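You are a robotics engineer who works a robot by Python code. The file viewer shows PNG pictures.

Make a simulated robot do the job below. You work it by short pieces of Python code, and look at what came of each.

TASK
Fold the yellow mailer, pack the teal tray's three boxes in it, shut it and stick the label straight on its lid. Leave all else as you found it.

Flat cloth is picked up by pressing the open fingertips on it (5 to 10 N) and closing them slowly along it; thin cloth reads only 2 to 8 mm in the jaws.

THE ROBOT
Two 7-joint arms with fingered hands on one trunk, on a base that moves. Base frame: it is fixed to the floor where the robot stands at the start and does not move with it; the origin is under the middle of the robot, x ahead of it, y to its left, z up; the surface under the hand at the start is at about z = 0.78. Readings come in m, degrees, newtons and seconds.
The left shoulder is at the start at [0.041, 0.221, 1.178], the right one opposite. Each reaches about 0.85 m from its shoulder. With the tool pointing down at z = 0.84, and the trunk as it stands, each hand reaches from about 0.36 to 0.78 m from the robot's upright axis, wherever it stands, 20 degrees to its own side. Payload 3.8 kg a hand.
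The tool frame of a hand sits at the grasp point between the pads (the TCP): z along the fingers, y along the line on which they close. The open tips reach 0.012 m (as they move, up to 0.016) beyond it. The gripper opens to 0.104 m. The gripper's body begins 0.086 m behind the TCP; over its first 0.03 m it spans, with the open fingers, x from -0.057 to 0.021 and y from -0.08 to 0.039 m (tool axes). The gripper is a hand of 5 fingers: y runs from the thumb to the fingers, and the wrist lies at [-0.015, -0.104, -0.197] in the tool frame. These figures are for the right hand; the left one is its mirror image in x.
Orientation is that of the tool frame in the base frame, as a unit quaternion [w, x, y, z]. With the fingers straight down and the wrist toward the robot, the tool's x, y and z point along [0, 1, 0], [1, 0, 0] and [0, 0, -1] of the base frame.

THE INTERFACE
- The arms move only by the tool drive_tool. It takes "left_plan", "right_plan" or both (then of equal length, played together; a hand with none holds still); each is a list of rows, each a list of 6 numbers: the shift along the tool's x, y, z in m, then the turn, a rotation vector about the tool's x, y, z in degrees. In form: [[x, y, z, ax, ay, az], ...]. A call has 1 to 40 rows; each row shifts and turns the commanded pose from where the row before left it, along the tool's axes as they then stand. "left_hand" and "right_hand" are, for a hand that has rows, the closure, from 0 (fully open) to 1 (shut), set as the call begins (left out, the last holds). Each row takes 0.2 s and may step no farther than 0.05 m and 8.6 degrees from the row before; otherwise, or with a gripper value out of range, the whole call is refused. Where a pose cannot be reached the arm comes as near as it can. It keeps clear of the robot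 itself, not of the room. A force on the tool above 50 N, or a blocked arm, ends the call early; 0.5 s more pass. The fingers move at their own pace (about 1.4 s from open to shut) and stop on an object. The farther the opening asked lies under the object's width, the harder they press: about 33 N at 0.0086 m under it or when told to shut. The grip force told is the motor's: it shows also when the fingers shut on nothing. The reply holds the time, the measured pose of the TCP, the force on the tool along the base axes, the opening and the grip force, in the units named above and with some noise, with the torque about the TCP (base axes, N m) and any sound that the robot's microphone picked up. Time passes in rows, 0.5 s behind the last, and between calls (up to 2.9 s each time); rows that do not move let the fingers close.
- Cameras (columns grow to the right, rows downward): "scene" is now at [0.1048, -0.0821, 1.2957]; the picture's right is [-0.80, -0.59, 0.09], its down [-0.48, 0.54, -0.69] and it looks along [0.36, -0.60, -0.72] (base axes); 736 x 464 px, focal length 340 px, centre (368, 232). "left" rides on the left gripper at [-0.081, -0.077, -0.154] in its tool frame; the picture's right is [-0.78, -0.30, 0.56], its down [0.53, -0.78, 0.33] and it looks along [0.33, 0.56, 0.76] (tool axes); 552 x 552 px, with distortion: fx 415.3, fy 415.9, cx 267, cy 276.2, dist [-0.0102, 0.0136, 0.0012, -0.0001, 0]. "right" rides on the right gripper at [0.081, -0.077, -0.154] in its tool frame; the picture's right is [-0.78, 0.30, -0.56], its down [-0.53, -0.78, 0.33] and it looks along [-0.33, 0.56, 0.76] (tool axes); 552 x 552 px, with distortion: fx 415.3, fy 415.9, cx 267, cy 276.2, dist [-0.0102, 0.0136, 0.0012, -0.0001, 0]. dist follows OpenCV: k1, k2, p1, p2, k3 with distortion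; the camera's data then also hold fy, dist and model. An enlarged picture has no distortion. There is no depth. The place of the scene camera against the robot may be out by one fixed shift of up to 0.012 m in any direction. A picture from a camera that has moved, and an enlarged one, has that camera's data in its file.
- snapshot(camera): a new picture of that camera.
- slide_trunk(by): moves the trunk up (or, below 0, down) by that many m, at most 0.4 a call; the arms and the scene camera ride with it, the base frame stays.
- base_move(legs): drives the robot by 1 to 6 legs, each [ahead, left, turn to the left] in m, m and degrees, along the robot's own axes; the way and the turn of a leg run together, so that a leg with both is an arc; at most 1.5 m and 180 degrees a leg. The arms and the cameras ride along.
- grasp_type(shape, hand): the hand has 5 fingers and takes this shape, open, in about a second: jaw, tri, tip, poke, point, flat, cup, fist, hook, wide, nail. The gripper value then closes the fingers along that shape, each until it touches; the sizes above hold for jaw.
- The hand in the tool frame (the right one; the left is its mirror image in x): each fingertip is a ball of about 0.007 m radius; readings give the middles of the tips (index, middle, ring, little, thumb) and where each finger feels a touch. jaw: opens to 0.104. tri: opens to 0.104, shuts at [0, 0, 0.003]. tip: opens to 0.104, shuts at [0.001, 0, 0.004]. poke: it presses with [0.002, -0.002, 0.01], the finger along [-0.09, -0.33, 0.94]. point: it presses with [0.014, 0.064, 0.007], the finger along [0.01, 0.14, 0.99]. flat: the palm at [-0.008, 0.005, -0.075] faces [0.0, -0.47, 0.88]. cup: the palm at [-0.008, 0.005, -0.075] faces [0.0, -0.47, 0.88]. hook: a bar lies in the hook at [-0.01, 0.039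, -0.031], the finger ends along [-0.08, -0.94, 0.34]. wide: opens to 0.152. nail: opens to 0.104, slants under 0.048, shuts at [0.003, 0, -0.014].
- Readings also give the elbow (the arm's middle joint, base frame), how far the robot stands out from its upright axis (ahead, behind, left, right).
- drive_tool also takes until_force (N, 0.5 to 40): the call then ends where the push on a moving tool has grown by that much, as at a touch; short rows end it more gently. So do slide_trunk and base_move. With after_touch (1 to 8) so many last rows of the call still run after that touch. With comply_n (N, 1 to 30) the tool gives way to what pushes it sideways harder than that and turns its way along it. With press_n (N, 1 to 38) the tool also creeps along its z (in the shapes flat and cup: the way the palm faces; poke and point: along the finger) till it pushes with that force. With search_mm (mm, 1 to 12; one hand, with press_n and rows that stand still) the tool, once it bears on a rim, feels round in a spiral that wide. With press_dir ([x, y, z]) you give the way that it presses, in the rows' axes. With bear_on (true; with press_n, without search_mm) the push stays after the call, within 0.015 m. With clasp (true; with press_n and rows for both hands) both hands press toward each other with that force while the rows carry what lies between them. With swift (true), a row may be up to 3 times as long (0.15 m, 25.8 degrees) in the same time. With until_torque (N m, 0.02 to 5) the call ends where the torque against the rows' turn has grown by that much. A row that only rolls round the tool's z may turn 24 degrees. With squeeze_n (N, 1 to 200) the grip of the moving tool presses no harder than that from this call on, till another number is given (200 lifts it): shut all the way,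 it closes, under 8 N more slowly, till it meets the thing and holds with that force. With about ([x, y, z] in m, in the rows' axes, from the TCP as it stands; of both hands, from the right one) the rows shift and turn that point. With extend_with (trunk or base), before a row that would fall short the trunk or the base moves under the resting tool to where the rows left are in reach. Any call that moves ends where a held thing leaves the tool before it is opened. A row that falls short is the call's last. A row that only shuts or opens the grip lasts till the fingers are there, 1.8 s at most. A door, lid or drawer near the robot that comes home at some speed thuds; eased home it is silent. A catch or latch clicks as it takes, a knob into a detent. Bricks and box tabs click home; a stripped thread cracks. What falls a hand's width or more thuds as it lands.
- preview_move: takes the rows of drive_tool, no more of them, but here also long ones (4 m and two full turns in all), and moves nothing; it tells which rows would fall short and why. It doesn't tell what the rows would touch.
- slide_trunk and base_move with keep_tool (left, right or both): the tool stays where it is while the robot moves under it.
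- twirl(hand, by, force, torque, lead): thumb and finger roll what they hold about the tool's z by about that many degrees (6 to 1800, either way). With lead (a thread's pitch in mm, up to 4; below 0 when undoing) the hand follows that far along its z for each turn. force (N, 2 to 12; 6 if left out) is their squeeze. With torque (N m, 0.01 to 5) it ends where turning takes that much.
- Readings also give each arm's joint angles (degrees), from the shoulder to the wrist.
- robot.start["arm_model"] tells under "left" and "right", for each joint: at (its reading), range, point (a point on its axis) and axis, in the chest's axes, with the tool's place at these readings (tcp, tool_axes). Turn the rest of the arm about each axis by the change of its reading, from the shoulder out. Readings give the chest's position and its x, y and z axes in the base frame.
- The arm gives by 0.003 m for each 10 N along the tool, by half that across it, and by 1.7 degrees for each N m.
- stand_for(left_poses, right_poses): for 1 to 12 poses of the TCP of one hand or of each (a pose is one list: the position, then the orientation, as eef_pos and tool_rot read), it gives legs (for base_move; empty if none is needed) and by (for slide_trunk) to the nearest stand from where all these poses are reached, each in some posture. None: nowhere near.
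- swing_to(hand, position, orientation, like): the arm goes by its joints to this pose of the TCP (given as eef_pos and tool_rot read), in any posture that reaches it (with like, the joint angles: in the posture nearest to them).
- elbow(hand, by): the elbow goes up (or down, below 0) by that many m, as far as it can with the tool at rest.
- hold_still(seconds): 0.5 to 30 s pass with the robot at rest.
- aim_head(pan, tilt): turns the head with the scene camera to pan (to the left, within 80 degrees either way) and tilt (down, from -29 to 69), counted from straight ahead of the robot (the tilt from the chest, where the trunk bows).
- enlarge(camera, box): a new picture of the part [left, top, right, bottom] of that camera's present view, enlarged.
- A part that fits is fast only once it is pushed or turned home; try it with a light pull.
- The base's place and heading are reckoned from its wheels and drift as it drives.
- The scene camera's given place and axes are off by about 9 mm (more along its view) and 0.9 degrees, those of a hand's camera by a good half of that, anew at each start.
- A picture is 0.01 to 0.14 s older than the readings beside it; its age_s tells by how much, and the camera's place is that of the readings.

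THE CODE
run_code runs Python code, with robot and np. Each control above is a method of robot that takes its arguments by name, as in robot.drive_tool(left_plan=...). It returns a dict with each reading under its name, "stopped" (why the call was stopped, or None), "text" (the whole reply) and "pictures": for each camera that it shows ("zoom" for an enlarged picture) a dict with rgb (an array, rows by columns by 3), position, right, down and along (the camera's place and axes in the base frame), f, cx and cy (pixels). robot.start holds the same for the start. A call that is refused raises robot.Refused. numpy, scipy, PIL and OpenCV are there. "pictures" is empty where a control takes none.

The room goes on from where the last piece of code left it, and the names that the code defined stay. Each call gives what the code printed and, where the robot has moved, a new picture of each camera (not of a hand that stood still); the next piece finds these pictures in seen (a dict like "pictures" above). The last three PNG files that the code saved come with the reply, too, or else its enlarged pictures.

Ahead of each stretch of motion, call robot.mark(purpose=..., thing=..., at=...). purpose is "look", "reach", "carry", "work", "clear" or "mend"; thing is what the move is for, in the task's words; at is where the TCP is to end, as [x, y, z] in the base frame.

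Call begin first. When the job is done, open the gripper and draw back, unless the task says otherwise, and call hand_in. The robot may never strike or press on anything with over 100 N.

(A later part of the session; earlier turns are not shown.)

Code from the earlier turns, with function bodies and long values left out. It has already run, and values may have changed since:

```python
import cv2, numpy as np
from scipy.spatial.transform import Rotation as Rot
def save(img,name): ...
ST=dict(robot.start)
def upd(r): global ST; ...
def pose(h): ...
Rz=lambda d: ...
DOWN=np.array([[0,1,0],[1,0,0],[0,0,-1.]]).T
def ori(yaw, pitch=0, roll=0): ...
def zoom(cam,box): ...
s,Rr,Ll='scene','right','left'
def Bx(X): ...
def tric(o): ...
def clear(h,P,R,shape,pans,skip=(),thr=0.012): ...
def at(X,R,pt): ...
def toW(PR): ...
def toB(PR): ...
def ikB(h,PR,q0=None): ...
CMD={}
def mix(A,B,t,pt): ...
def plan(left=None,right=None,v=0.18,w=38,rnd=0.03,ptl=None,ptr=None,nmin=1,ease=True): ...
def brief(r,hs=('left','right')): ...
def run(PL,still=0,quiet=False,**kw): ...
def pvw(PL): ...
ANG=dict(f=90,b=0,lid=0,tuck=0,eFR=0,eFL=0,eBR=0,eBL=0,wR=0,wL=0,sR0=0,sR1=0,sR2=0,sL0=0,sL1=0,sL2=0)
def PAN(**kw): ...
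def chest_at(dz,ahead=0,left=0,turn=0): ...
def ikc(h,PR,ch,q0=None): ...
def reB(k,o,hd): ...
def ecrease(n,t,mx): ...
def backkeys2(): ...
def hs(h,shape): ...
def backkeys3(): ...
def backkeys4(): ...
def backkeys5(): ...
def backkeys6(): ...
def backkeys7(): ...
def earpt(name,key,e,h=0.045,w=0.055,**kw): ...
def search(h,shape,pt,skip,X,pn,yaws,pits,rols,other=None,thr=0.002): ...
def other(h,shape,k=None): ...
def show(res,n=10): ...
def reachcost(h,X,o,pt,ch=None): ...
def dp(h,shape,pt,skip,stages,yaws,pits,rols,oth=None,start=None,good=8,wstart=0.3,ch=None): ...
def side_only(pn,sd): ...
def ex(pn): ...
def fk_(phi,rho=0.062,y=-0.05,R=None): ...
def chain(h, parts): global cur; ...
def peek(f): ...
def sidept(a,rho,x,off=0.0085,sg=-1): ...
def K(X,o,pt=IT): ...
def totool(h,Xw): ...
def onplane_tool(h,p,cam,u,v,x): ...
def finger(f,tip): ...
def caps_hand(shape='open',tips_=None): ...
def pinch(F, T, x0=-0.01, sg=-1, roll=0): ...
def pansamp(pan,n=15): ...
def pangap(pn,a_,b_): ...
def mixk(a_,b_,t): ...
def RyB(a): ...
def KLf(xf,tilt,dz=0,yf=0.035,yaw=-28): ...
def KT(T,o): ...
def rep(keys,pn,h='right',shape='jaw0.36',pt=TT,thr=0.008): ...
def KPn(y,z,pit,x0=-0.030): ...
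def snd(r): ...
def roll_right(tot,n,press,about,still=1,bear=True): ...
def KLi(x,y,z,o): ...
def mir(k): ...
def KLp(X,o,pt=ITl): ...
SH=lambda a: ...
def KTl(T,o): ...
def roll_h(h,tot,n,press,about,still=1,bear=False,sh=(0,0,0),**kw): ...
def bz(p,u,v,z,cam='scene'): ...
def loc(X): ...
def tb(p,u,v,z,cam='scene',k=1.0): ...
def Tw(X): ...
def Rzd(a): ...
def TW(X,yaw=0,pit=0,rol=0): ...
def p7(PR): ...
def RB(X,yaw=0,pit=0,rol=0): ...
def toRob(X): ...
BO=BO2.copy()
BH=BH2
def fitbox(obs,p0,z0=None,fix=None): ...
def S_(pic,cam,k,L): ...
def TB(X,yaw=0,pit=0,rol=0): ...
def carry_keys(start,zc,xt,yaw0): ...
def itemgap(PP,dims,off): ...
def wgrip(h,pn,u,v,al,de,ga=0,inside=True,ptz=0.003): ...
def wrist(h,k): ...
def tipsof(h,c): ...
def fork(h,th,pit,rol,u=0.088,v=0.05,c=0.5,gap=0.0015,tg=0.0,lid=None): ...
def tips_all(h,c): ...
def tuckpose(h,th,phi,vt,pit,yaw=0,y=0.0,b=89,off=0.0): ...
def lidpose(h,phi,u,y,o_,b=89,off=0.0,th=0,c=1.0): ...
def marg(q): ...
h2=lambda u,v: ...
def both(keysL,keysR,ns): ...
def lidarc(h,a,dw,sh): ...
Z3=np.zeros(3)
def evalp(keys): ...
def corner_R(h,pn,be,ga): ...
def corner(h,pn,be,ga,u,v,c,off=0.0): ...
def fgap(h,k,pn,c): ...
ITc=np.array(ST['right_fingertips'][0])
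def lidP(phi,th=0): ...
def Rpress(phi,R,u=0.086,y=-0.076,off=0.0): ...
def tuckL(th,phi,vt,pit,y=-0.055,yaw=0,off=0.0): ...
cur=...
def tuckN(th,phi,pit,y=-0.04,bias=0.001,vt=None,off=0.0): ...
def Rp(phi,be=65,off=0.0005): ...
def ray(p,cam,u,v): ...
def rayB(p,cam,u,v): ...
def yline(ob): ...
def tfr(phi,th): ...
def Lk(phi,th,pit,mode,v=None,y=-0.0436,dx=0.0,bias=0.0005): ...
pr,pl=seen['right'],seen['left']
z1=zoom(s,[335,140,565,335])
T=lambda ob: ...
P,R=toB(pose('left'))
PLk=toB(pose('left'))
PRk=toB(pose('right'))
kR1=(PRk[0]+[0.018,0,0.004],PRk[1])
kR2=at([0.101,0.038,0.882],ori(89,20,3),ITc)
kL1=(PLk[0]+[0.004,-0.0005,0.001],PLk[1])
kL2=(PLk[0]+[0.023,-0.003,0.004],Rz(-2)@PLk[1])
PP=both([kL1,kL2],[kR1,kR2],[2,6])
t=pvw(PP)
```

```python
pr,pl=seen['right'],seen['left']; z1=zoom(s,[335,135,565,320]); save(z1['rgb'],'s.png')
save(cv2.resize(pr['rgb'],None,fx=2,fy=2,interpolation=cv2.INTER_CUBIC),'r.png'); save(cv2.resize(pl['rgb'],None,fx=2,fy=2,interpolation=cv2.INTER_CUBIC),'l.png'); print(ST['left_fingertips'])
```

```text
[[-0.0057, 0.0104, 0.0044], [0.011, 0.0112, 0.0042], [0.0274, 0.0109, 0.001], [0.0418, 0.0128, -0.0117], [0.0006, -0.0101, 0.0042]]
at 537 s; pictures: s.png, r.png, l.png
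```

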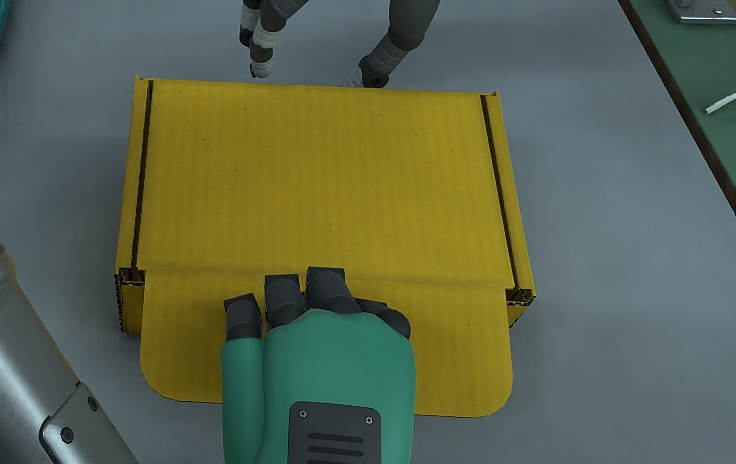

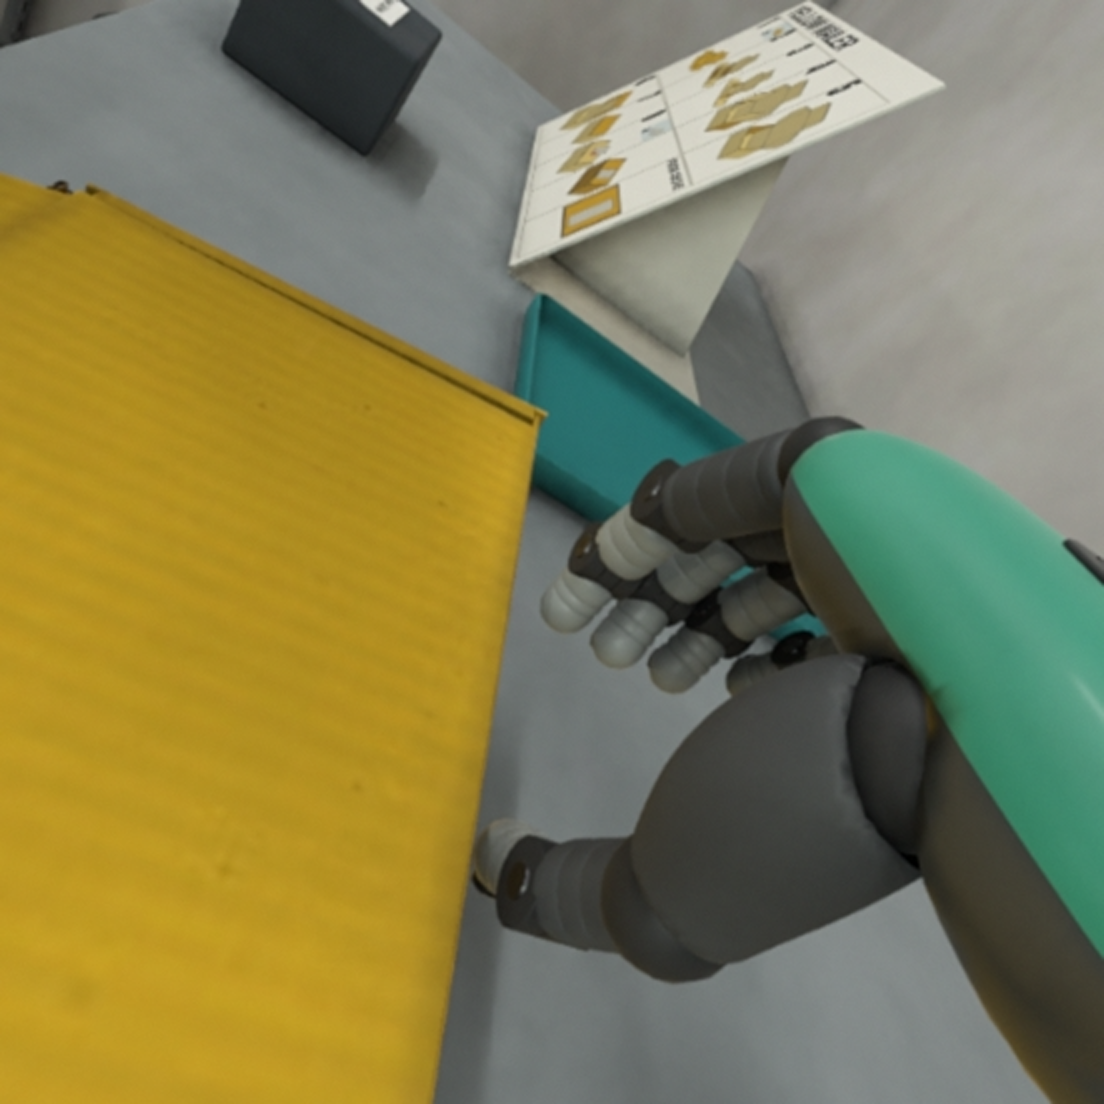

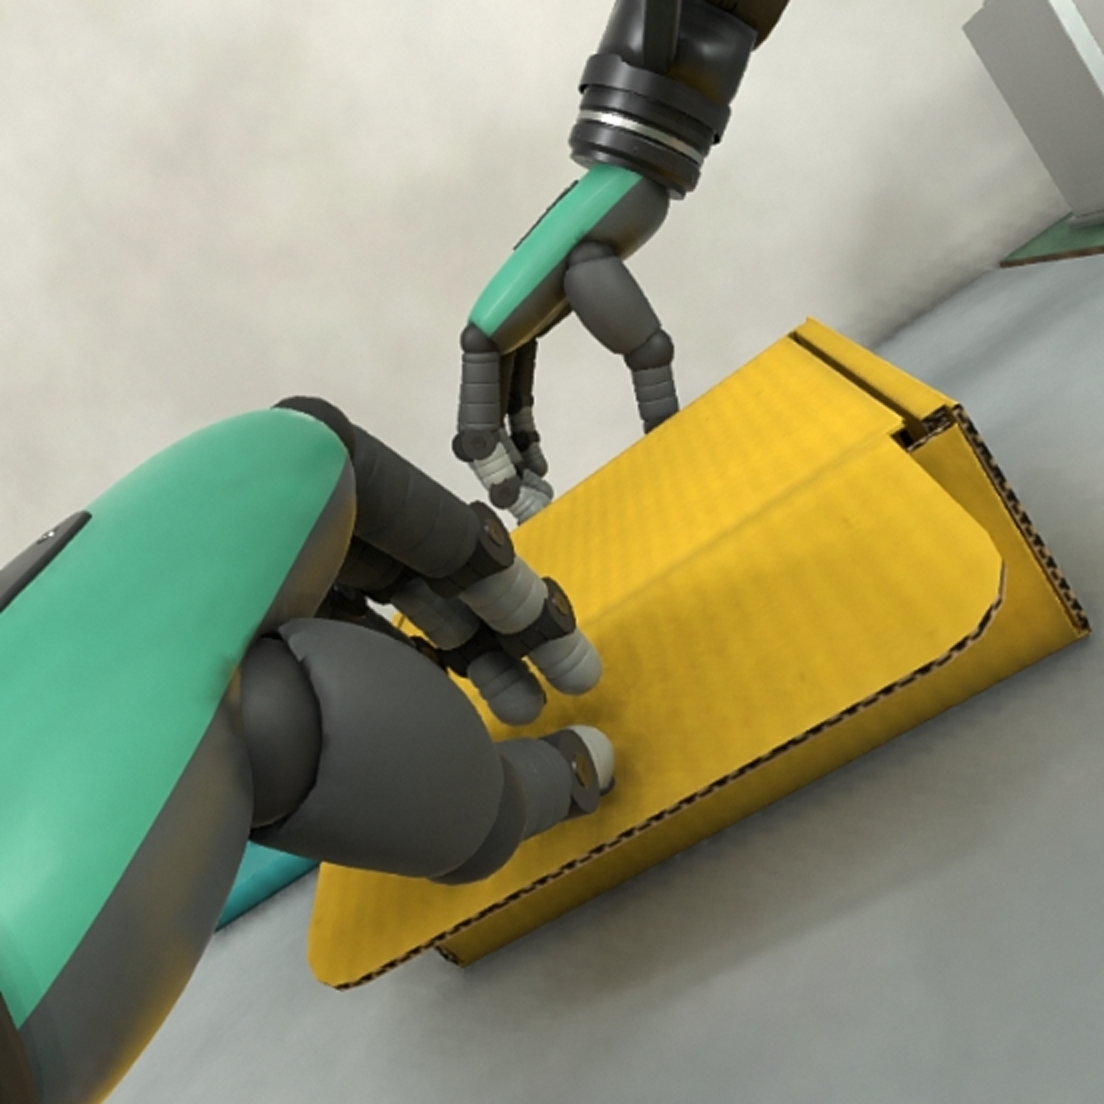

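```python
print('back L',T([(pr,Rr,*h2(546,413)),(z1,s,138,76)]))
print('back R',T([(pl,Ll,*h2(808,318)),(z1,s,496,92)]))
print('front R top',T([(pl,Ll,*h2(956,408)),(z1,s,531,301)]))
print('crease R',T([(pl,Ll,*h2(890,435)),(z1,s,505,289)]))
print('crease L',T([(pr,Rr,*h2(73,195)),(z1,s,145,269)]))
print('edge',yline([(pl,Ll,*h2(640,828)),(z1,s,325,409)]))
print('front L bottom',T([(pl,Ll,*h2(461,966)),(z1,s,123,333)]))
print('hinge',yline([(pr,Rr,*h2(494,700)),(pl,Ll,*h2(600,463)),(z1,s,320,86)]))
P,R=toB(pose('left'))
for t in np.array(ST['left_fingertips'])[[0,1,4]]: print((P+R@t).round(4))
```

```text
back L (array([0.0847, 0.1146, 0.8804]), 0.2)
back R (array([ 0.0867, -0.1118,  0.8814]), 0.0)
front R top (array([-0.0598, -0.1134,  0.8594]), 0.9)
crease R (array([-0.0547, -0.0989,  0.8615]), 0.1)
crease L (array([-0.0567,  0.097 ,  0.8607]), 0.4)
edge (array([-0.1222,  0.8369]), array([ 0., -0.]))
front L bottom (array([-0.0479,  0.1137,  0.7816]), 1.0)
hinge (array([0.083 , 0.8828]), array([-0.5, -0.4,  0.8]))
[-0.0962 -0.008   0.8677]
[-0.0953  0.0087  0.8684]
[-0.1107 -0.0013  0.8534]
at 537 s; pictures: none, as the robot has not moved
```

```python
CMD.clear()
TTc=np.array(ST['right_fingertips'][4]); Rq=ori(106,25,-10)
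kA=at([0.0745,0.062,0.898],Rq,ITc); print((kA[0]+Rq@TTc).round(4),[(kA[0]+Rq@np.array(t)).round(3) for t in ST['right_fingertips'][1:4]],ikB('right',kA))
kD=(kA[0]+[0,0,-0.0305],Rq); print(ikB('right',kD))
PRk=toB(pose('right'))
PP=plan(right=[(kA[0]+[0.016,-0.012,0.002],mix(PRk,kA,0.6,Z3)[1]),kA],v=0.1,rnd=0.01); t=pvw({'right':PP['right']+[toW(kD)]}); print(t)
Xs,rs,ns=hs('right','jaw0.55'); A=kA[0]+Xs@Rq.T; m=(A[:,2]-rs<0.884); print(sorted([(round(float(x-r_),4),str(n_),round(float(z),3)) for x,z,r_,n_ in zip(A[m,0],A[m,2],rs[m],ns[m])])[:4])
```

```text
[0.0971 0.0083 0.8736] [array([0.091, 0.065, 0.901]), array([0.107, 0.067, 0.907]), array([0.121, 0.067, 0.921])] (array([ 61.,  20., -30.,  61.,  97., -86., -84.]), np.float64(0.0), np.float64(0.0))
(array([ 59.,  19., -31.,  58.,  97., -84., -88.]), np.float64(0.0), np.float64(0.0))
6 rows: every row is in reach
[(0.0868, 't2', 0.889), (0.0883, 't3', 0.889), (0.0884, 't3', 0.874), (0.0884, 't3', 0.879)]
at 537 s; pictures: scene
```

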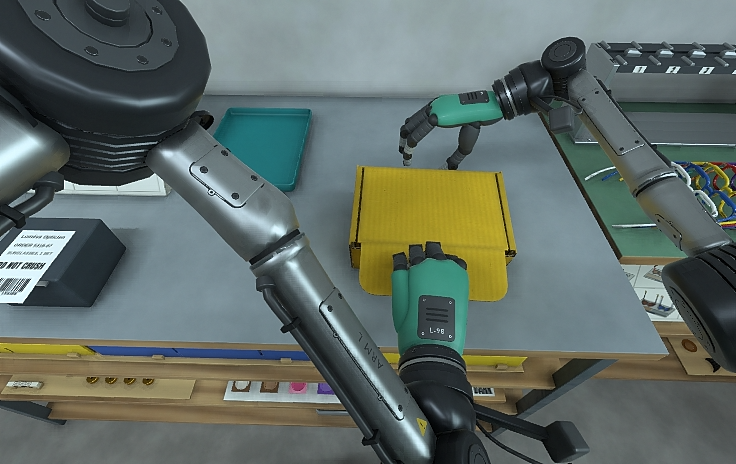

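```python
robot.mark(purpose='mend',thing='mailer',at=toW(kD)[0].tolist())
r=run(PP)
if not r['stopped']:
    r=run(plan(right=[kD],v=0.03),until_force=5); brief(r,['left'])
```

```text
t=538.7 stop=None
 r tcp[0.0889 0.0367 0.8893] idx[0.0751 0.065  0.8982] thb[0.0974 0.0106 0.8736] F[ 0.  -0.1 -0.2] w=0.0470 g=0.2 q=[61, 20, -30, 61, 97, -85, -84]
  >left_touch: [-, -, -, -, [-0.0038, -0.0143, 0.0124]]
  >right joints allow a turn about the tool's z of: [250.0, -40.0]
t=540.5 stop=stopped in row 7 (right hand): the force on the tool changed by as much as was asked; the commanded pose now lies on the row's line, as far along as the tool got
 r tcp[0.0922 0.0356 0.8712] idx[0.0784 0.0638 0.8802] thb[0.1016 0.0091 0.8557] F[1.  0.9 2.6] w=0.0478 g=0.0 q=[60, 19, -30, 59, 96, -85, -86]
  >left_touch: [-, -, -, -, [-0.0036, -0.0148, 0.0124]]
  >right_touch: [[0.0086, 0.0333, 0.0121], -, -, -, [0.0064, -0.0298, 0.0031]]
  >right joints allow a turn about the tool's z of: [250.0, -40.0]
  >stopped in row 7 (right hand): the force on the tool changed by as much as was asked; the commanded pose now lies on the row's line, as far along as the tool got
t=540.5 stop=stopped in row 7 (right hand): the force on the tool changed by as much as was asked; the commanded pose now lies on the row's line, as far along as the tool got
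 l tcp[-0.1046 -0.0019  0.865 ] idx[-0.0943 -0.0079  0.8692] thb[-0.1103 -0.0021  0.855 ] F[-0.9  0.5  5.9] w=0.0056 g=0.1 q=[106, -10, -130, 121, 15, -113, 139]
  >left_touch: [-, -, -, -, [-0.0036, -0.0148, 0.0124]]
  >right_touch: [[0.0086, 0.0333, 0.0121], -, -, -, [0.0064, -0.0298, 0.0031]]
  >right joints allow a turn about the tool's z of: [250.0, -40.0]
  >stopped in row 7 (right hand): the force on the tool changed by as much as was asked; the commanded pose now lies on the row's line, as far along as the tool got
at 541 s; pictures: scene, right
```

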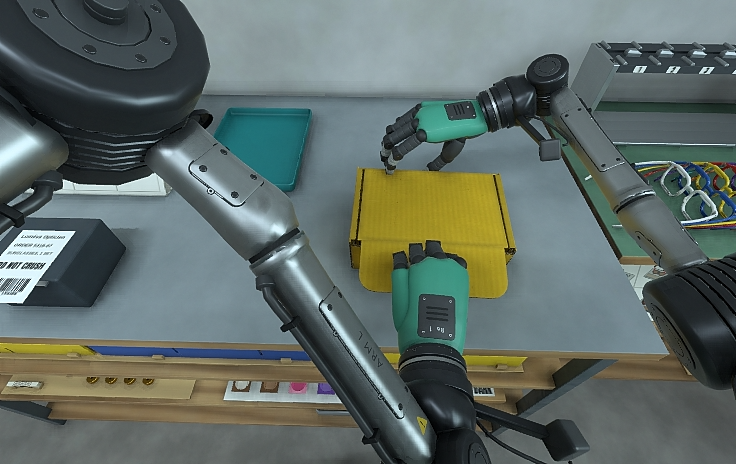

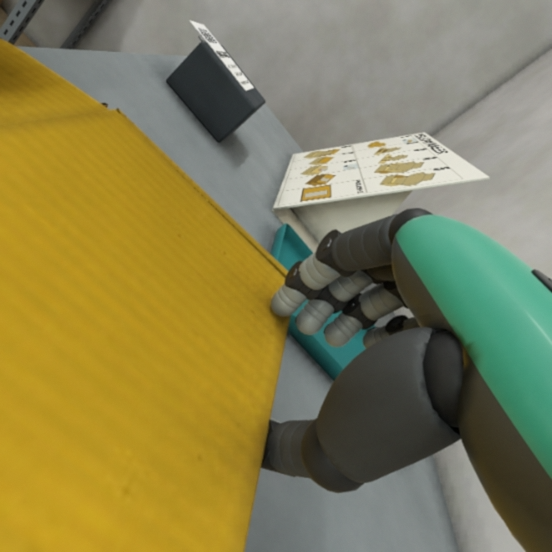

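```python
r=upd(robot.hold_still(seconds=1.0)); brief(r)
pl=robot.snapshot(camera='left')['pictures']['left']; pr=robot.snapshot(camera='right')['pictures']['right']
za=zoom(Ll,[410,170,510,270]); save(za['rgb'],'a.png'); zb=zoom(Rr,[70,70,160,160]); save(zb['rgb'],'b.png'); z1=zoom(s,[335,135,565,320]); save(z1['rgb'],'s.png')
```

```text
t=541.5 stop=None
 l tcp[-0.1044 -0.0019  0.8652] idx[-0.094  -0.0079  0.8694] thb[-0.1108 -0.0013  0.8552] F[ 0.2 -0.9  4.9] w=0.0082 g=0.0 q=[106, -10, -130, 121, 15, -114, 139]
 r tcp[0.092  0.0355 0.8715] idx[0.0783 0.0638 0.8806] thb[0.0996 0.0092 0.8537] F[3.3 0.4 3.5] w=0.0464 g=0.1 q=[60, 19, -30, 59, 96, -85, -86]
  >left_mean force: [0.06, -0.01, 5.26]
  >left_touch: [-, -, -, -, [-0.0024, -0.0147, 0.0115]]
  >right_mean force: [2.03, -0.79, 3.27]
  >right_touch: [[0.0099, 0.0323, 0.0124], -, -, -, [0.0061, -0.0303, 0.0036]]
at 542 s; pictures: scene, a.png, b.png, s.png
```

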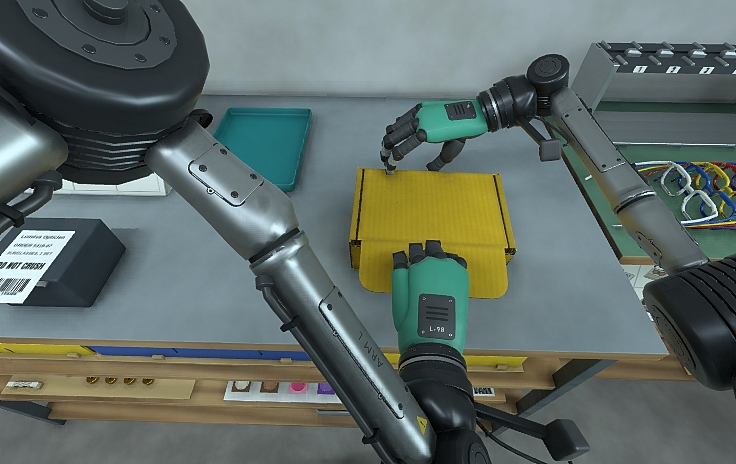

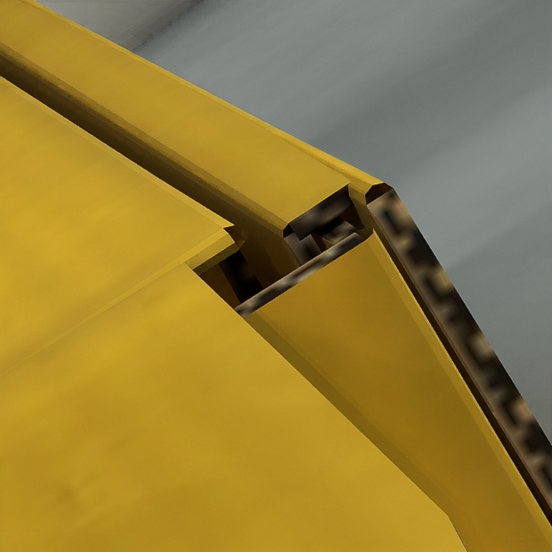

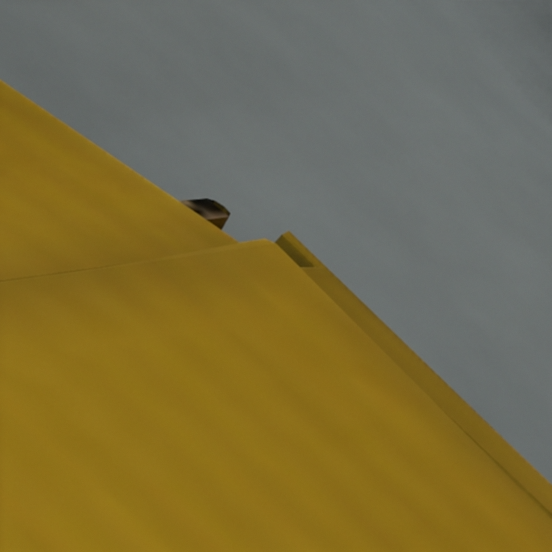

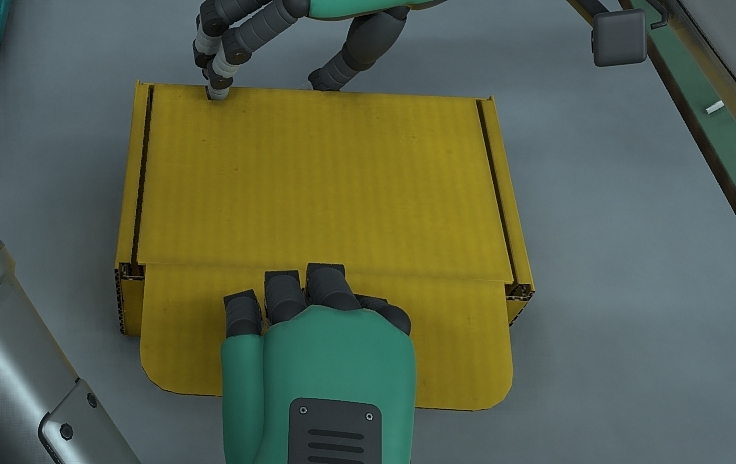

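```python
print('crease R',T([(za,Ll,188,265),(z1,s,505,284)]))
print('lid corner R',T([(za,Ll,236,228),(z1,s,513,283)]))
print('strip front outer R',T([(za,Ll,348,186),(z1,s,530,285)]))
print('wall top R end',T([(za,Ll,362,236),(z1,s,528,297)]))
print('crease L',T([(zb,Rr,240,242),(z1,s,145,264)]))
ze=zoom(Ll,[260,300,460,460]); save(ze['rgb'],'a.png'); zf=zoom(Ll,[370,130,470,230]); save(zf['rgb'],'b.png')
```

```text
crease R (array([-0.0516, -0.0989,  0.8621]), 0.1)
lid corner R (array([-0.0503, -0.1038,  0.8621]), 0.3)
strip front outer R (array([-0.0488, -0.1139,  0.8593]), 0.1)
wall top R end (array([-0.0554, -0.112 ,  0.8567]), 0.3)
crease L (array([-0.0531,  0.0978,  0.862 ]), 0.4)
at 542 s; pictures: a.png, b.png
```

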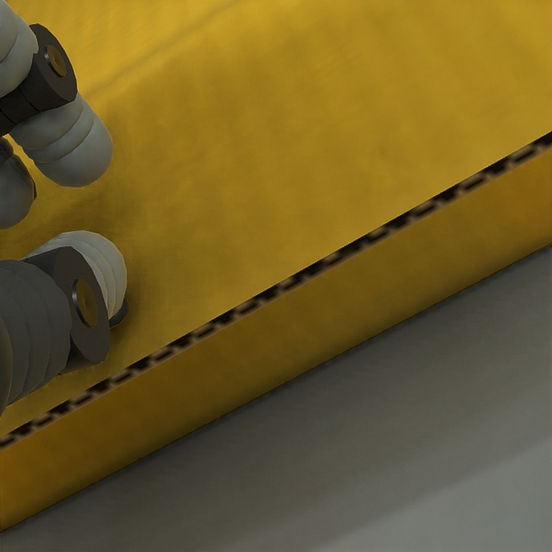

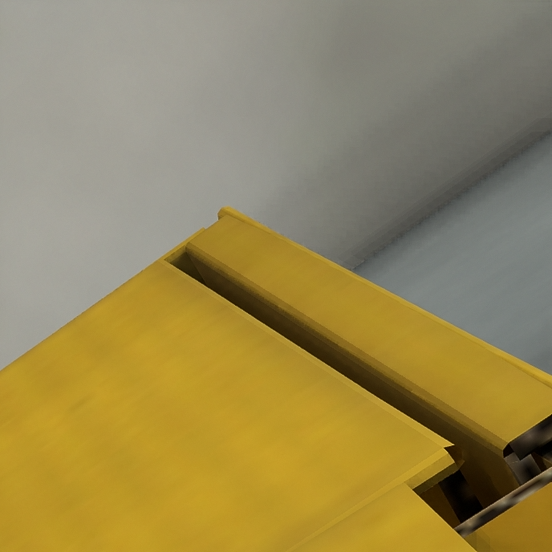

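```python
bk=T([(zf,Ll,224,209),(z1,s,493,97)]); print('back R',bk)
hg=T([(zf,Ll,165,260),(z1,s,477,99)]); print('lid hinge R',hg)
Ed=yline([(ze,Ll,280,287),(z1,s,325,402)]); print('edge (top)',Ed)
cr=np.array([-0.0523,0.862]); print('lid slope',np.degrees(np.arctan2(hg[0][2]-cr[1],hg[0][0]-cr[0])),'flap elev',np.degrees(np.arctan2(Ed[0][1]-cr[1],cr[0]-Ed[0][0])),np.linalg.norm(Ed[0]-cr))
```

```text
back R (array([ 0.0921, -0.1128,  0.8728]), 0.3)
lid hinge R (array([ 0.09  , -0.1022,  0.8721]), 0.7)
edge (top) (array([-0.1199,  0.8405]), array([0., 0.]))
lid slope 4.059863297435273 flap elev -17.643127116769776 0.07093666188932207
at 542 s; pictures: none, as the robot has not moved
```

```python
CMD.clear(); PRk=toB(pose('right'))
kD=(PRk[0]+[0.003,0,-0.0135],PRk[1])
r=run(plan(right=[kD],v=0.02),until_force=7,still=3); brief(r,['left'])
```

```text
t=543.8 stop=None
 r tcp[0.0938 0.0343 0.8601] idx[0.0809 0.0607 0.8684] thb[0.1007 0.0093 0.8433] F[ 4.2 -0.1  5.4] w=0.0461 g=0.1 q=[60, 18, -30, 56, 96, -85, -89]
  >left_mean force: [0.3, 0.06, 6.02]
  >left_touch: [-, -, -, -, [-0.0045, -0.0149, 0.0115]]
  >right_mean force: [2.92, -1.55, 5.04]
  >right_touch: [[0.0097, 0.0321, 0.0126], -, -, -, [0.009, -0.0374, -0.0177]]
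  >right joints allow a turn about the tool's z of: [180.0, -30.0]
t=543.8 stop=None
 l tcp[-0.1041 -0.0017  0.8653] idx[-0.0938 -0.0077  0.8695] thb[-0.1105 -0.0011  0.8553] F[ 0.4 -0.2  5.9] w=0.0065 g=0.0 q=[106, -10, -130, 121, 15, -114, 139]
  >left_mean force: [0.3, 0.06, 6.02]
  >left_touch: [-, -, -, -, [-0.0045, -0.0149, 0.0115]]
  >right_mean force: [2.92, -1.55, 5.04]
  >right_touch: [[0.0097, 0.0321, 0.0126], -, -, -, [0.009, -0.0374, -0.0177]]
  >right joints allow a turn about the tool's z of: [180.0, -30.0]
at 544 s; pictures: scene, right
```

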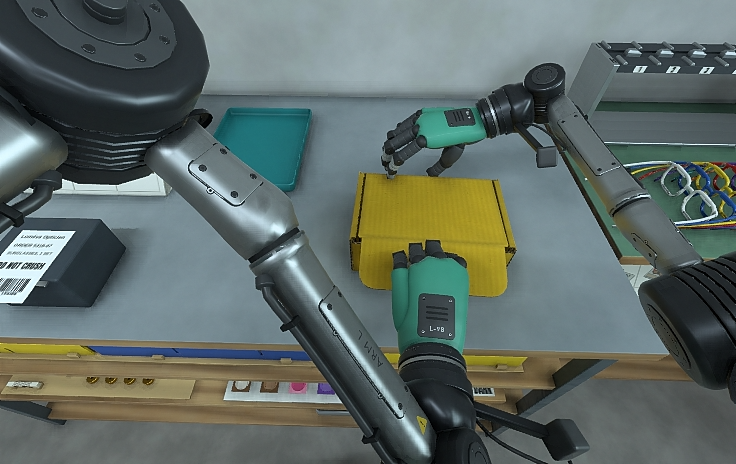

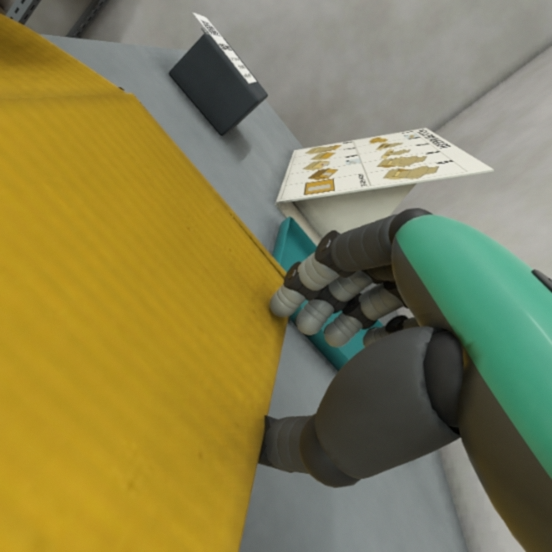

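```python
pl=robot.snapshot(camera='left')['pictures']['left']; pr=seen['right']
zf=zoom(Ll,[370,140,490,260]); save(zf['rgb'],'a.png'); ze=zoom(Ll,[260,300,460,460]); save(ze['rgb'],'b.png'); z1=zoom(s,[335,135,565,320]); save(z1['rgb'],'s.png')
```

```text
at 544 s; pictures: a.png, b.png, s.png
```

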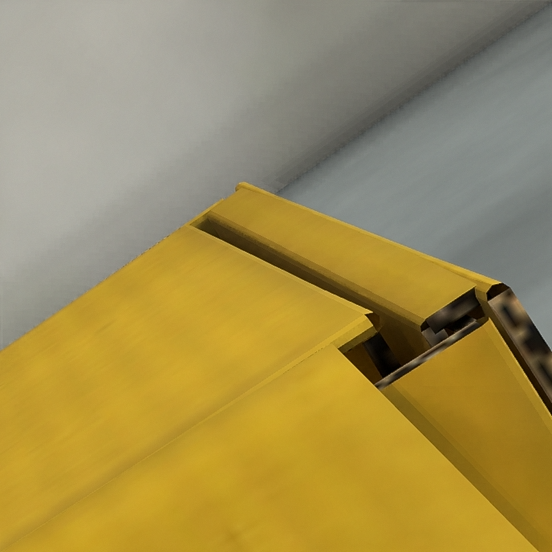

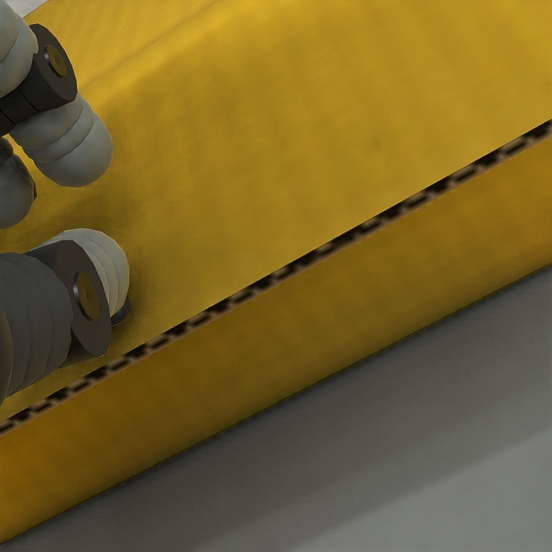

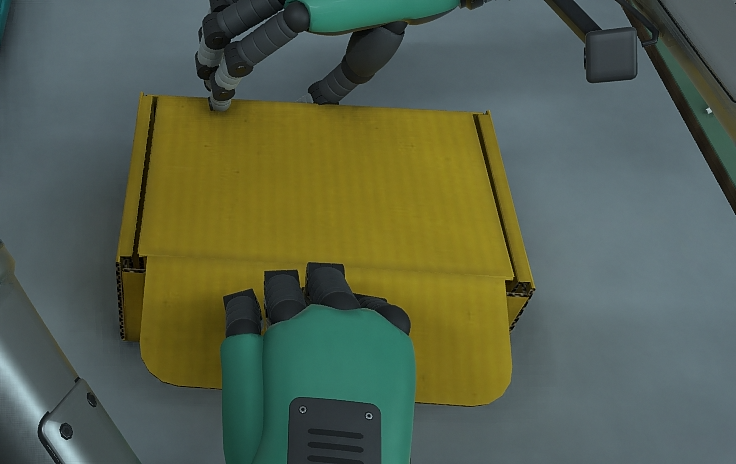

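```python
bk=T([(zf,Ll,241,183),(z1,s,488,112)]); print('back R',bk)
hg=T([(zf,Ll,189,225),(z1,s,472,114)]); print('lid hinge R',hg)
crR=T([(zf,Ll,338,348),(z1,s,505,280)]); print('crease R',crR)
crL=T([(pr,Rr,126.5,94),(z1,s,146,257)]); print('crease L',crL)
print('wall top R',T([(zf,Ll,486,319),(z1,s,528,295)]))
print('edge (top)',yline([(ze,Ll,280,272),(z1,s,325,396)]))
print('hinge',yline([(pr,Rr,256,480),(z1,s,330,105)]))
P,R=toB(pose('left'))
for t in np.array(ST['left_fingertips'])[[0,1,4]]: print((P+R@t).round(4),t)
print(Rot.from_matrix(R@DOWN.T).as_euler('ZYX',degrees=True))
```

```text
back R (array([ 0.0942, -0.1146,  0.8586]), 0.2)
lid hinge R (array([ 0.0916, -0.1036,  0.8583]), 0.2)
crease R (array([-0.0492, -0.0992,  0.8626]), 0.1)
crease L (array([-0.0486,  0.0975,  0.8623]), 0.1)
wall top R (array([-0.0547, -0.1123,  0.8578]), 0.2)
edge (top) (array([-0.1167,  0.8411]), array([ 0., -0.]))
hinge (array([0.1034, 0.8494]), array([-0., -0.]))
[-0.0938 -0.0077  0.8695] [-0.0057  0.0104  0.0044]
[-0.0929  0.009   0.8702] [0.011  0.0112 0.0042]
[-0.1105 -0.0011  0.8553] [ 0.0004 -0.0116  0.0026]
[ -1.516  -44.7635  -0.2216]
at 544 s; pictures: none, as the robot has not moved
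```

```python
BO=BO+Rz(BH)@np.array([0.0215,-0.0007,0]); HB=np.array([0.0705,0.857]); LL=0.141; TL=0.0713
ANG.update(b=90.7,lid=87.5,tuck=19,f=88)
YY=-0.007; CMD.clear()
print(Lk(1.7,19.3,45,'thumb',.060,y=YY)[0][0],toB(pose('left'))[0])
P1=[(2,26,46,'thumb',.0615),(2.2,33,48,'thumb',.063),(2.4,39,50,'thumb',.067),(2.5,43,51,'f',.0605)]
P2=[(4,44,51,'f',None),(10,50,51,'f',None),(18,58,51,'f',None),(26,66,51,'f',None),(33,74,52,'f',None),(37,82,55,'f',None),(38,95,56,'f',.053),(36,106,56,'f',.052),(32,112,56,'f',.048),(27,112,56,'f',.040)]
for x in P1+P2:
    k,inf=Lk(*x,y=YY); c,a,n=tfr(*x[:2]); print(x[:3],inf,k[0].round(4),(c+TL*a).round(4)[[0,2]])
print(pvw({'left':[toW(Lk(*x,y=YY)[0]) for x in P1+P2]}))
```

```text
[-0.1238 -0.001   0.862 ] [-0.1256 -0.001   0.8653]
(2, 26, 46) 0.0024 [-0.1239 -0.001   0.8556] [-0.1355  0.8329]
(2.2, 33, 48) 0.0041 [-0.1232 -0.001   0.8486] [-0.1316  0.8259]
(2.4, 39, 50) 0.0055 [-0.1241 -0.001   0.841 ] [-0.1276  0.8204]
(2.5, 43, 51) (0.0605, np.float64(0.0066)) [-0.1314 -0.001   0.8251] [-0.1246  0.8168]
(4, 44, 51) (np.float64(0.0554), np.float64(0.0065)) [-0.1276 -0.001   0.8325] [-0.1248  0.821 ]
(10, 50, 51) (np.float64(0.0554), np.float64(0.0065)) [-0.1258 -0.001   0.8472] [-0.123   0.8357]
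(18, 58, 51) (np.float64(0.0554), np.float64(0.0065)) [-0.121  -0.001   0.8663] [-0.1182  0.8547]
(26, 66, 51) (np.float64(0.0554), np.float64(0.0065)) [-0.1137 -0.001   0.8845] [-0.1108  0.873 ]
(33, 74, 52) (np.float64(0.0554), np.float64(0.0065)) [-0.1046 -0.001   0.8985] [-0.1016  0.887 ]
(37, 82, 55) (np.float64(0.055), np.float64(0.0068)) [-0.0962 -0.001   0.9031] [-0.0925  0.8914]
(38, 95, 56) (0.053, np.float64(0.011)) [-0.0857 -0.001   0.8979] [-0.0794  0.884 ]
(36, 106, 56) (0.052, np.float64(0.0158)) [-0.0784 -0.001   0.8878] [-0.068   0.8729]
(32, 112, 56) (0.048, np.float64(0.0193)) [-0.0749 -0.001   0.8798] [-0.0615  0.8615]
(27, 112, 56) (0.04, np.float64(0.0209)) [-0.0762 -0.001   0.8758] [-0.0613  0.85  ]
14 rows: every row is in reach
at 544 s; pictures: scene
```

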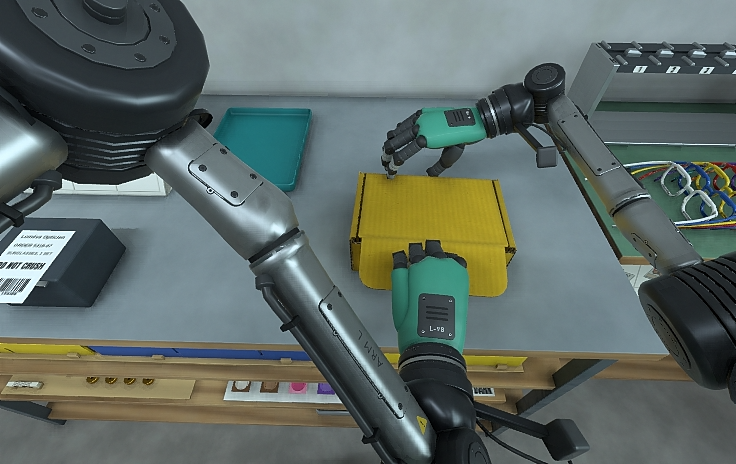

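```python
CN=0.86; TN=tips_all('left',CN); print(TN['i3'],TN['t3'])
P1=[(2,25,47,'thumb',.063),(2.1,31,49,'thumb',.066),(2.2,35,51,'thumb',.0705),(2.3,38,52,'f',.0575)]
P2=[(4,40,52,'f',None),(10,46,52,'f',None),(18,54,52,'f',None),(26,62,52,'f',None),(33,71,53,'f',None),(37,80,56,'f',None),(39,90,58,'f',None),(38,99,58,'f',.048)]
for x in P1+P2:
    k,inf=Lk(*x,y=YY); c,a,n=tfr(*x[:2]); print(x[:3],inf,k[0].round(4),(c+TL*a).round(4)[[0,2]],clear('left',*k,'jaw0.86',{'front':PAN()['front']},thr=0.02))
print(pvw({'left':[toW(Lk(*x,y=YY)[0]) for x in P1+P2]}))
```

```text
[-0.006   0.0141  0.0039] [ 0.     -0.0153  0.002 ]
(2, 25, 47) -0.0016 [-0.1233 -0.001   0.8589] [-0.136   0.8341] {}
(2.1, 31, 49) 0.0003 [-0.1244 -0.001   0.8517] [-0.1328  0.8277] {}
(2.2, 35, 51) 0.0013 [-0.1269 -0.001   0.8456] [-0.1303  0.8238] {}
(2.3, 38, 52) (0.0575, np.float64(0.0022)) [-0.1339 -0.001   0.8274] [-0.1283  0.8211] {}
(4, 40, 52) (np.float64(0.05), np.float64(0.0024)) [-0.1274 -0.001   0.8357] [-0.1278  0.8249] {}
(10, 46, 52) (np.float64(0.05), np.float64(0.0024)) [-0.1256 -0.001   0.8504] [-0.126   0.8396] {}
(18, 54, 52) (np.float64(0.05), np.float64(0.0024)) [-0.1209 -0.001   0.8695] [-0.1213  0.8587] {}
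(26, 62, 52) (np.float64(0.05), np.float64(0.0024)) [-0.1135 -0.001   0.8877] [-0.1139  0.8769] {}
(33, 71, 53) (np.float64(0.0498), np.float64(0.0029)) [-0.1039 -0.001   0.901 ] [-0.1039  0.8899] {}
(37, 80, 56) (np.float64(0.0493), np.float64(0.0039)) [-0.0952 -0.001   0.905 ] [-0.0943  0.8932] {}
(39, 90, 58) (np.float64(0.0472), np.float64(0.007)) [-0.0863 -0.001   0.9046] [-0.0839  0.8903] {}
(38, 99, 58) (0.048, np.float64(0.0121)) [-0.0823 -0.001   0.8961] [-0.0752  0.8814] {'t3-front': 19}
12 rows: every row is in reach
at 544 s; pictures: scene
```

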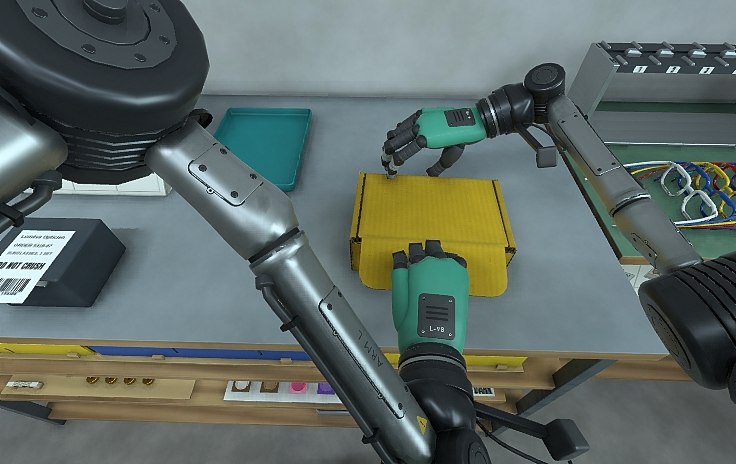

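```python
P1[-1]=(2.3,38,52,'f',.056)
KL=[Lk(*x,y=YY)[0] for x in P1]; a=toB(cur('left')); pl_=[]
for k,n in zip(KL,[2,2,2,3]): pl_+=[toW(mix(a,k,t,Z3)) for t in np.linspace(0,1,n+1)[1:]]; a=k
robot.mark(purpose='work',thing='mailer tuck flap',at=toW(KL[-1])[0].tolist())
r=run({'left':pl_},left_hand=CN,until_force=9,still=3); brief(r,['right']); print(ST['left_fingertips'])
```

```text
t=548.9 stop=None
 l tcp[-0.1351 -0.0016  0.8285] idx[-0.1231 -0.0075  0.838 ] thb[-0.1415 -0.0007  0.8159] F[-3.1 -0.9  3.5] w=0.0150 g=0.0 q=[28, 16, -86, 112, -69, -85, 83]
  >left_mean force: [-1.7, 0.5, 4.69]
  >left_touch: [-, [0.0075, 0.0076, 0.0102], -, -, -]
  >right_mean force: [1.73, -0.95, 4.94]
  >right_touch: [[0.0107, 0.0314, 0.0119], -, -, -, [0.0094, -0.0377, -0.0186]]
  >left joints allow a turn about the tool's z of: [270.0, -60.0]
t=548.9 stop=None
 r tcp[0.0718 0.0351 0.8597] idx[0.0586 0.0626 0.8691] thb[0.0798 0.0094 0.8436] F[1.9 1.2 3.6] w=0.0477 g=0.1 q=[60, 18, -30, 56, 96, -85, -89]
  >left_mean force: [-1.7, 0.5, 4.69]
  >left_touch: [-, [0.0075, 0.0076, 0.0102], -, -, -]
  >right_mean force: [1.73, -0.95, 4.94]
  >right_touch: [[0.0107, 0.0314, 0.0119], -, -, -, [0.0094, -0.0377, -0.0186]]
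  >left joints allow a turn about the tool's z of: [270.0, -60.0]
[[-0.0059, 0.0148, 0.0037], [0.0113, 0.0107, 0.0025], [0.0273, 0.0149, 0.0006], [0.042, 0.0173, -0.0122], [0.0009, -0.0139, 0.0026]]
at 549 s; pictures: scene, left
```

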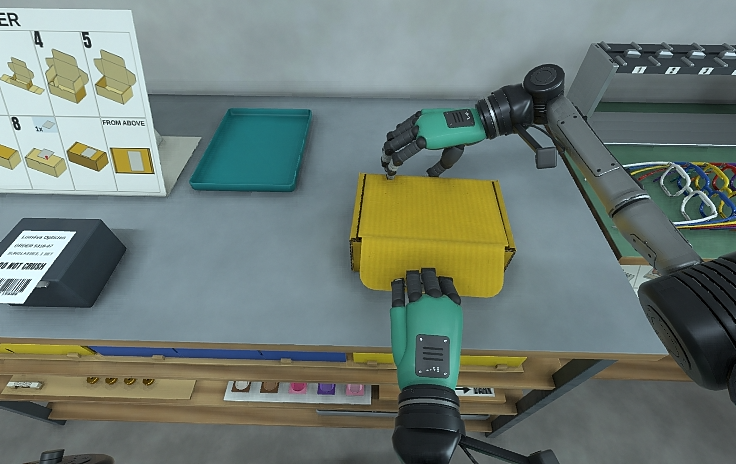

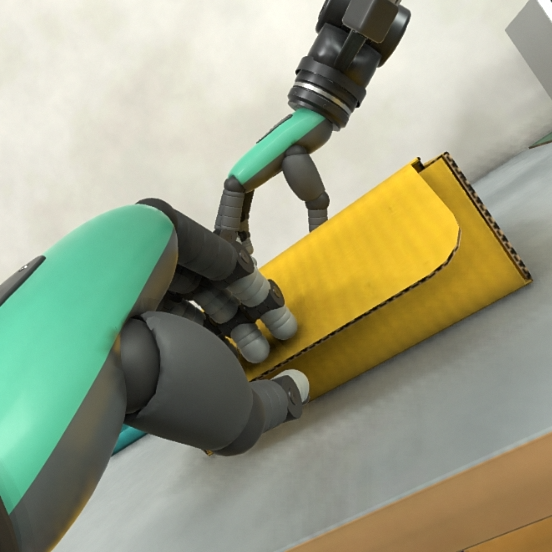

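```python
pl=seen['left']; ze=zoom(Ll,[230,270,390,430]); save(ze['rgb'],'b.png'); z1=zoom(s,[335,135,565,320]); save(z1['rgb'],'s.png'); zf=zoom(Ll,[385,125,485,225]); save(zf['rgb'],'a.png')
```

```text
at 549 s; pictures: b.png, s.png, a.png
```

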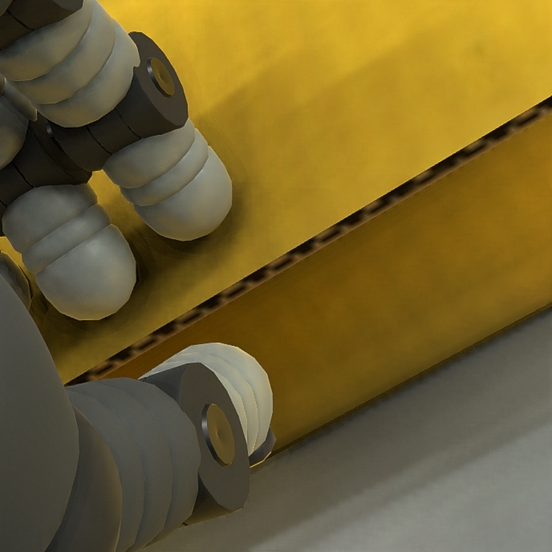

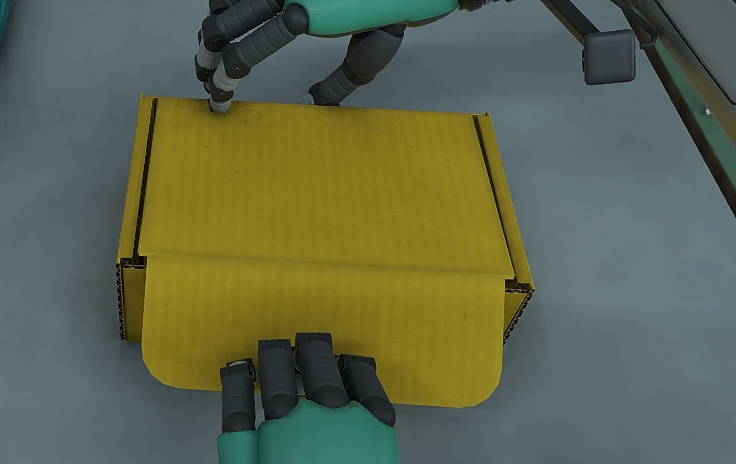

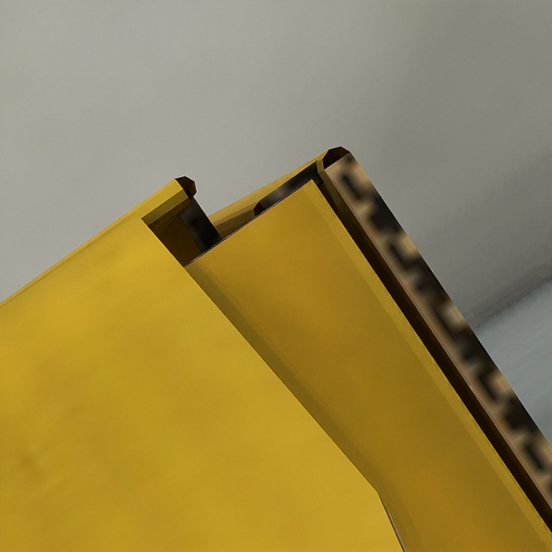

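```python
Ed=yline([(ze,Ll,280,257),(z1,s,320,398)]); cr=T([(zf,Ll,141,219),(z1,s,504,279)]); print(Ed,cr)
c=np.array([cr[0][0],cr[0][2]]); d=Ed[0]-c; e=np.arctan2(d[1],-d[0]); print(np.linalg.norm(d),np.degrees(e))
a_=np.array([-np.cos(e),np.sin(e)]); n_=np.array([np.sin(e),np.cos(e)])
P,R=toB(pose('left'))
for t in np.array(ST['left_fingertips'])[[0,1,2,4]]: X=(P+R@t)[[0,2]]; print(X.round(4),((X-Ed[0])@a_).round(4),((X-Ed[0])@n_+0.0015).round(4))
print(Rot.from_matrix(R@DOWN.T).as_euler('ZYX',degrees=True), (toB(cur('left'))[0]-P).round(4))
P,R=toB(pose('right')); print([(P+R@np.array(t)).round(4) for t in ST['right_fingertips']])
```

```text
(array([-0.1285,  0.8226]), array([0., 0.])) (array([-0.071 , -0.0975,  0.8644]), 0.5)
0.07108790333101685 -36.01552194675505
[-0.1231  0.838 ] -0.0134 0.0107
[-0.1266  0.8354] -0.0091 0.0107
[-0.1255  0.8399] -0.0126 0.0138
[-0.1415  0.8159] 0.0144 0.0037
[  0.1633 -52.363   -0.0782] [ 0.0024  0.0006 -0.0002]
[array([0.0586, 0.0626, 0.8691]), array([0.0746, 0.0659, 0.8715]), array([0.09  , 0.0671, 0.8777]), array([0.1046, 0.0667, 0.8919]), array([0.0798, 0.0094, 0.8436])]
at 549 s; pictures: none, as the robot has not moved
```

```python
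TTl_=np.array(ST['left_fingertips'][4]); CMD.clear()
def Lt(phi,th,pit,bias,tn=None):
    c,a,n=tfr(phi,th); R=ori(0,pit,0); d=R@(TN['m3']-TN['t3']); tn=0.0105-d@n
    ta=TL+np.sqrt(max(0.008**2-max(abs(tn)-0.0015,0)**2,0))
    return at(c+ta*a+tn*n+[bias,-0.0007,0],R,TN['t3']),round(float(tn),4)
S2=[(2.6,38.6,55,0.001),(5,41,56,0.005),(11,47,57,0.005),(18,55,58,0.005),(25,63,60,0.0045),(32,72,62,0.004),(37,81,65,0.004),(40,90,66,0.003)]
for x in S2:
    k,tn=Lt(*x); c,a,n=tfr(*x[:2]); print(x,tn,k[0].round(4),(c+TL*a).round(4)[[0,2]],clear('left',*k,'jaw0.86',{'front':PAN()['front']},thr=0.02),wrist('left',k).round(3))
PRk=toB(cur('right')); cpt=np.array([0.0094,-0.0377,-0.0186]); Xc=PRk[0]+PRk[1]@cpt; print(Xc)
def Ry_(a,dz): return at(Xc+[0,0,dz],Rz(-a)@PRk[1],cpt)
KR=[Ry_(a,dz) for a,dz in [(0,0),(2,0.001),(5,0.002),(8,0.0025),(11,0.003),(13,0.003),(13,0.003),(13,0.003)]]
for x,k in zip(S2,KR):
    X=k[0]+k[1]@ITc; c,a,n=tfr(x[0],0); print(X.round(4),round(float((X-np.array([HB[0],0,HB[1]]))@n-0.0087),4),(k[0]+k[1]@TTc).round(4))
KL=[Lt(*x)[0] for x in S2]; PP=both(KL,KR,[2,2,2,2,2,2,2,2]); print(pvw(PP))
```

```text
(2.6, 38.6, 55, 0.001) 0.0028 [-0.1279 -0.0007  0.8327] [-0.128   0.8215] {} [-0.349  0.014  0.861]
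(5, 41, 56, 0.005) 0.0023 [-0.1235 -0.0007  0.8383] [-0.1276  0.8274] {} [-0.345  0.014  0.862]
(11, 47, 57, 0.005) 0.0018 [-0.1215 -0.0007  0.8526] [-0.1256  0.842 ] {} [-0.343  0.014  0.873]
(18, 55, 58, 0.005) 0.0018 [-0.1166 -0.0007  0.8683] [-0.1205  0.8577] {} [-0.339  0.014  0.884]
(25, 63, 60, 0.0045) 0.0013 [-0.1102 -0.0007  0.883 ] [-0.1135  0.8727] {} [-0.333  0.014  0.891]
(32, 72, 62, 0.004) 0.0013 [-0.1012 -0.0007  0.8962] [-0.1037  0.8859] {} [-0.324  0.014  0.897]
(37, 81, 65, 0.004) 0.0018 [-0.0917 -0.0007  0.9027] [-0.0934  0.8923] {} [-0.314  0.014  0.892]
(40, 90, 66, 0.003) 0.0043 [-0.0841 -0.0007  0.9048] [-0.0833  0.893 ] {} [-0.306  0.014  0.89 ]
[ 0.0709 -0.008   0.8585]
[0.0579 0.0626 0.8687] 0.0024 [0.0802 0.009  0.8439]
[0.0604 0.063  0.8697] 0.003 [0.0808 0.0087 0.8449]
[0.0641 0.0635 0.8707] 0.0035 [0.0817 0.0081 0.8459]
[0.0679 0.0637 0.8712] 0.004 [0.0825 0.0076 0.8464]
[0.0716 0.0638 0.8717] 0.0051 [0.0833 0.0069 0.8469]
[0.0741 0.0637 0.8717] 0.0057 [0.0838 0.0065 0.8469]
[0.0741 0.0637 0.8717] 0.0052 [0.0838 0.0065 0.8469]
[0.0741 0.0637 0.8717] 0.0049 [0.0838 0.0065 0.8469]
16 rows: every row is in reach
at 549 s; pictures: scene
```

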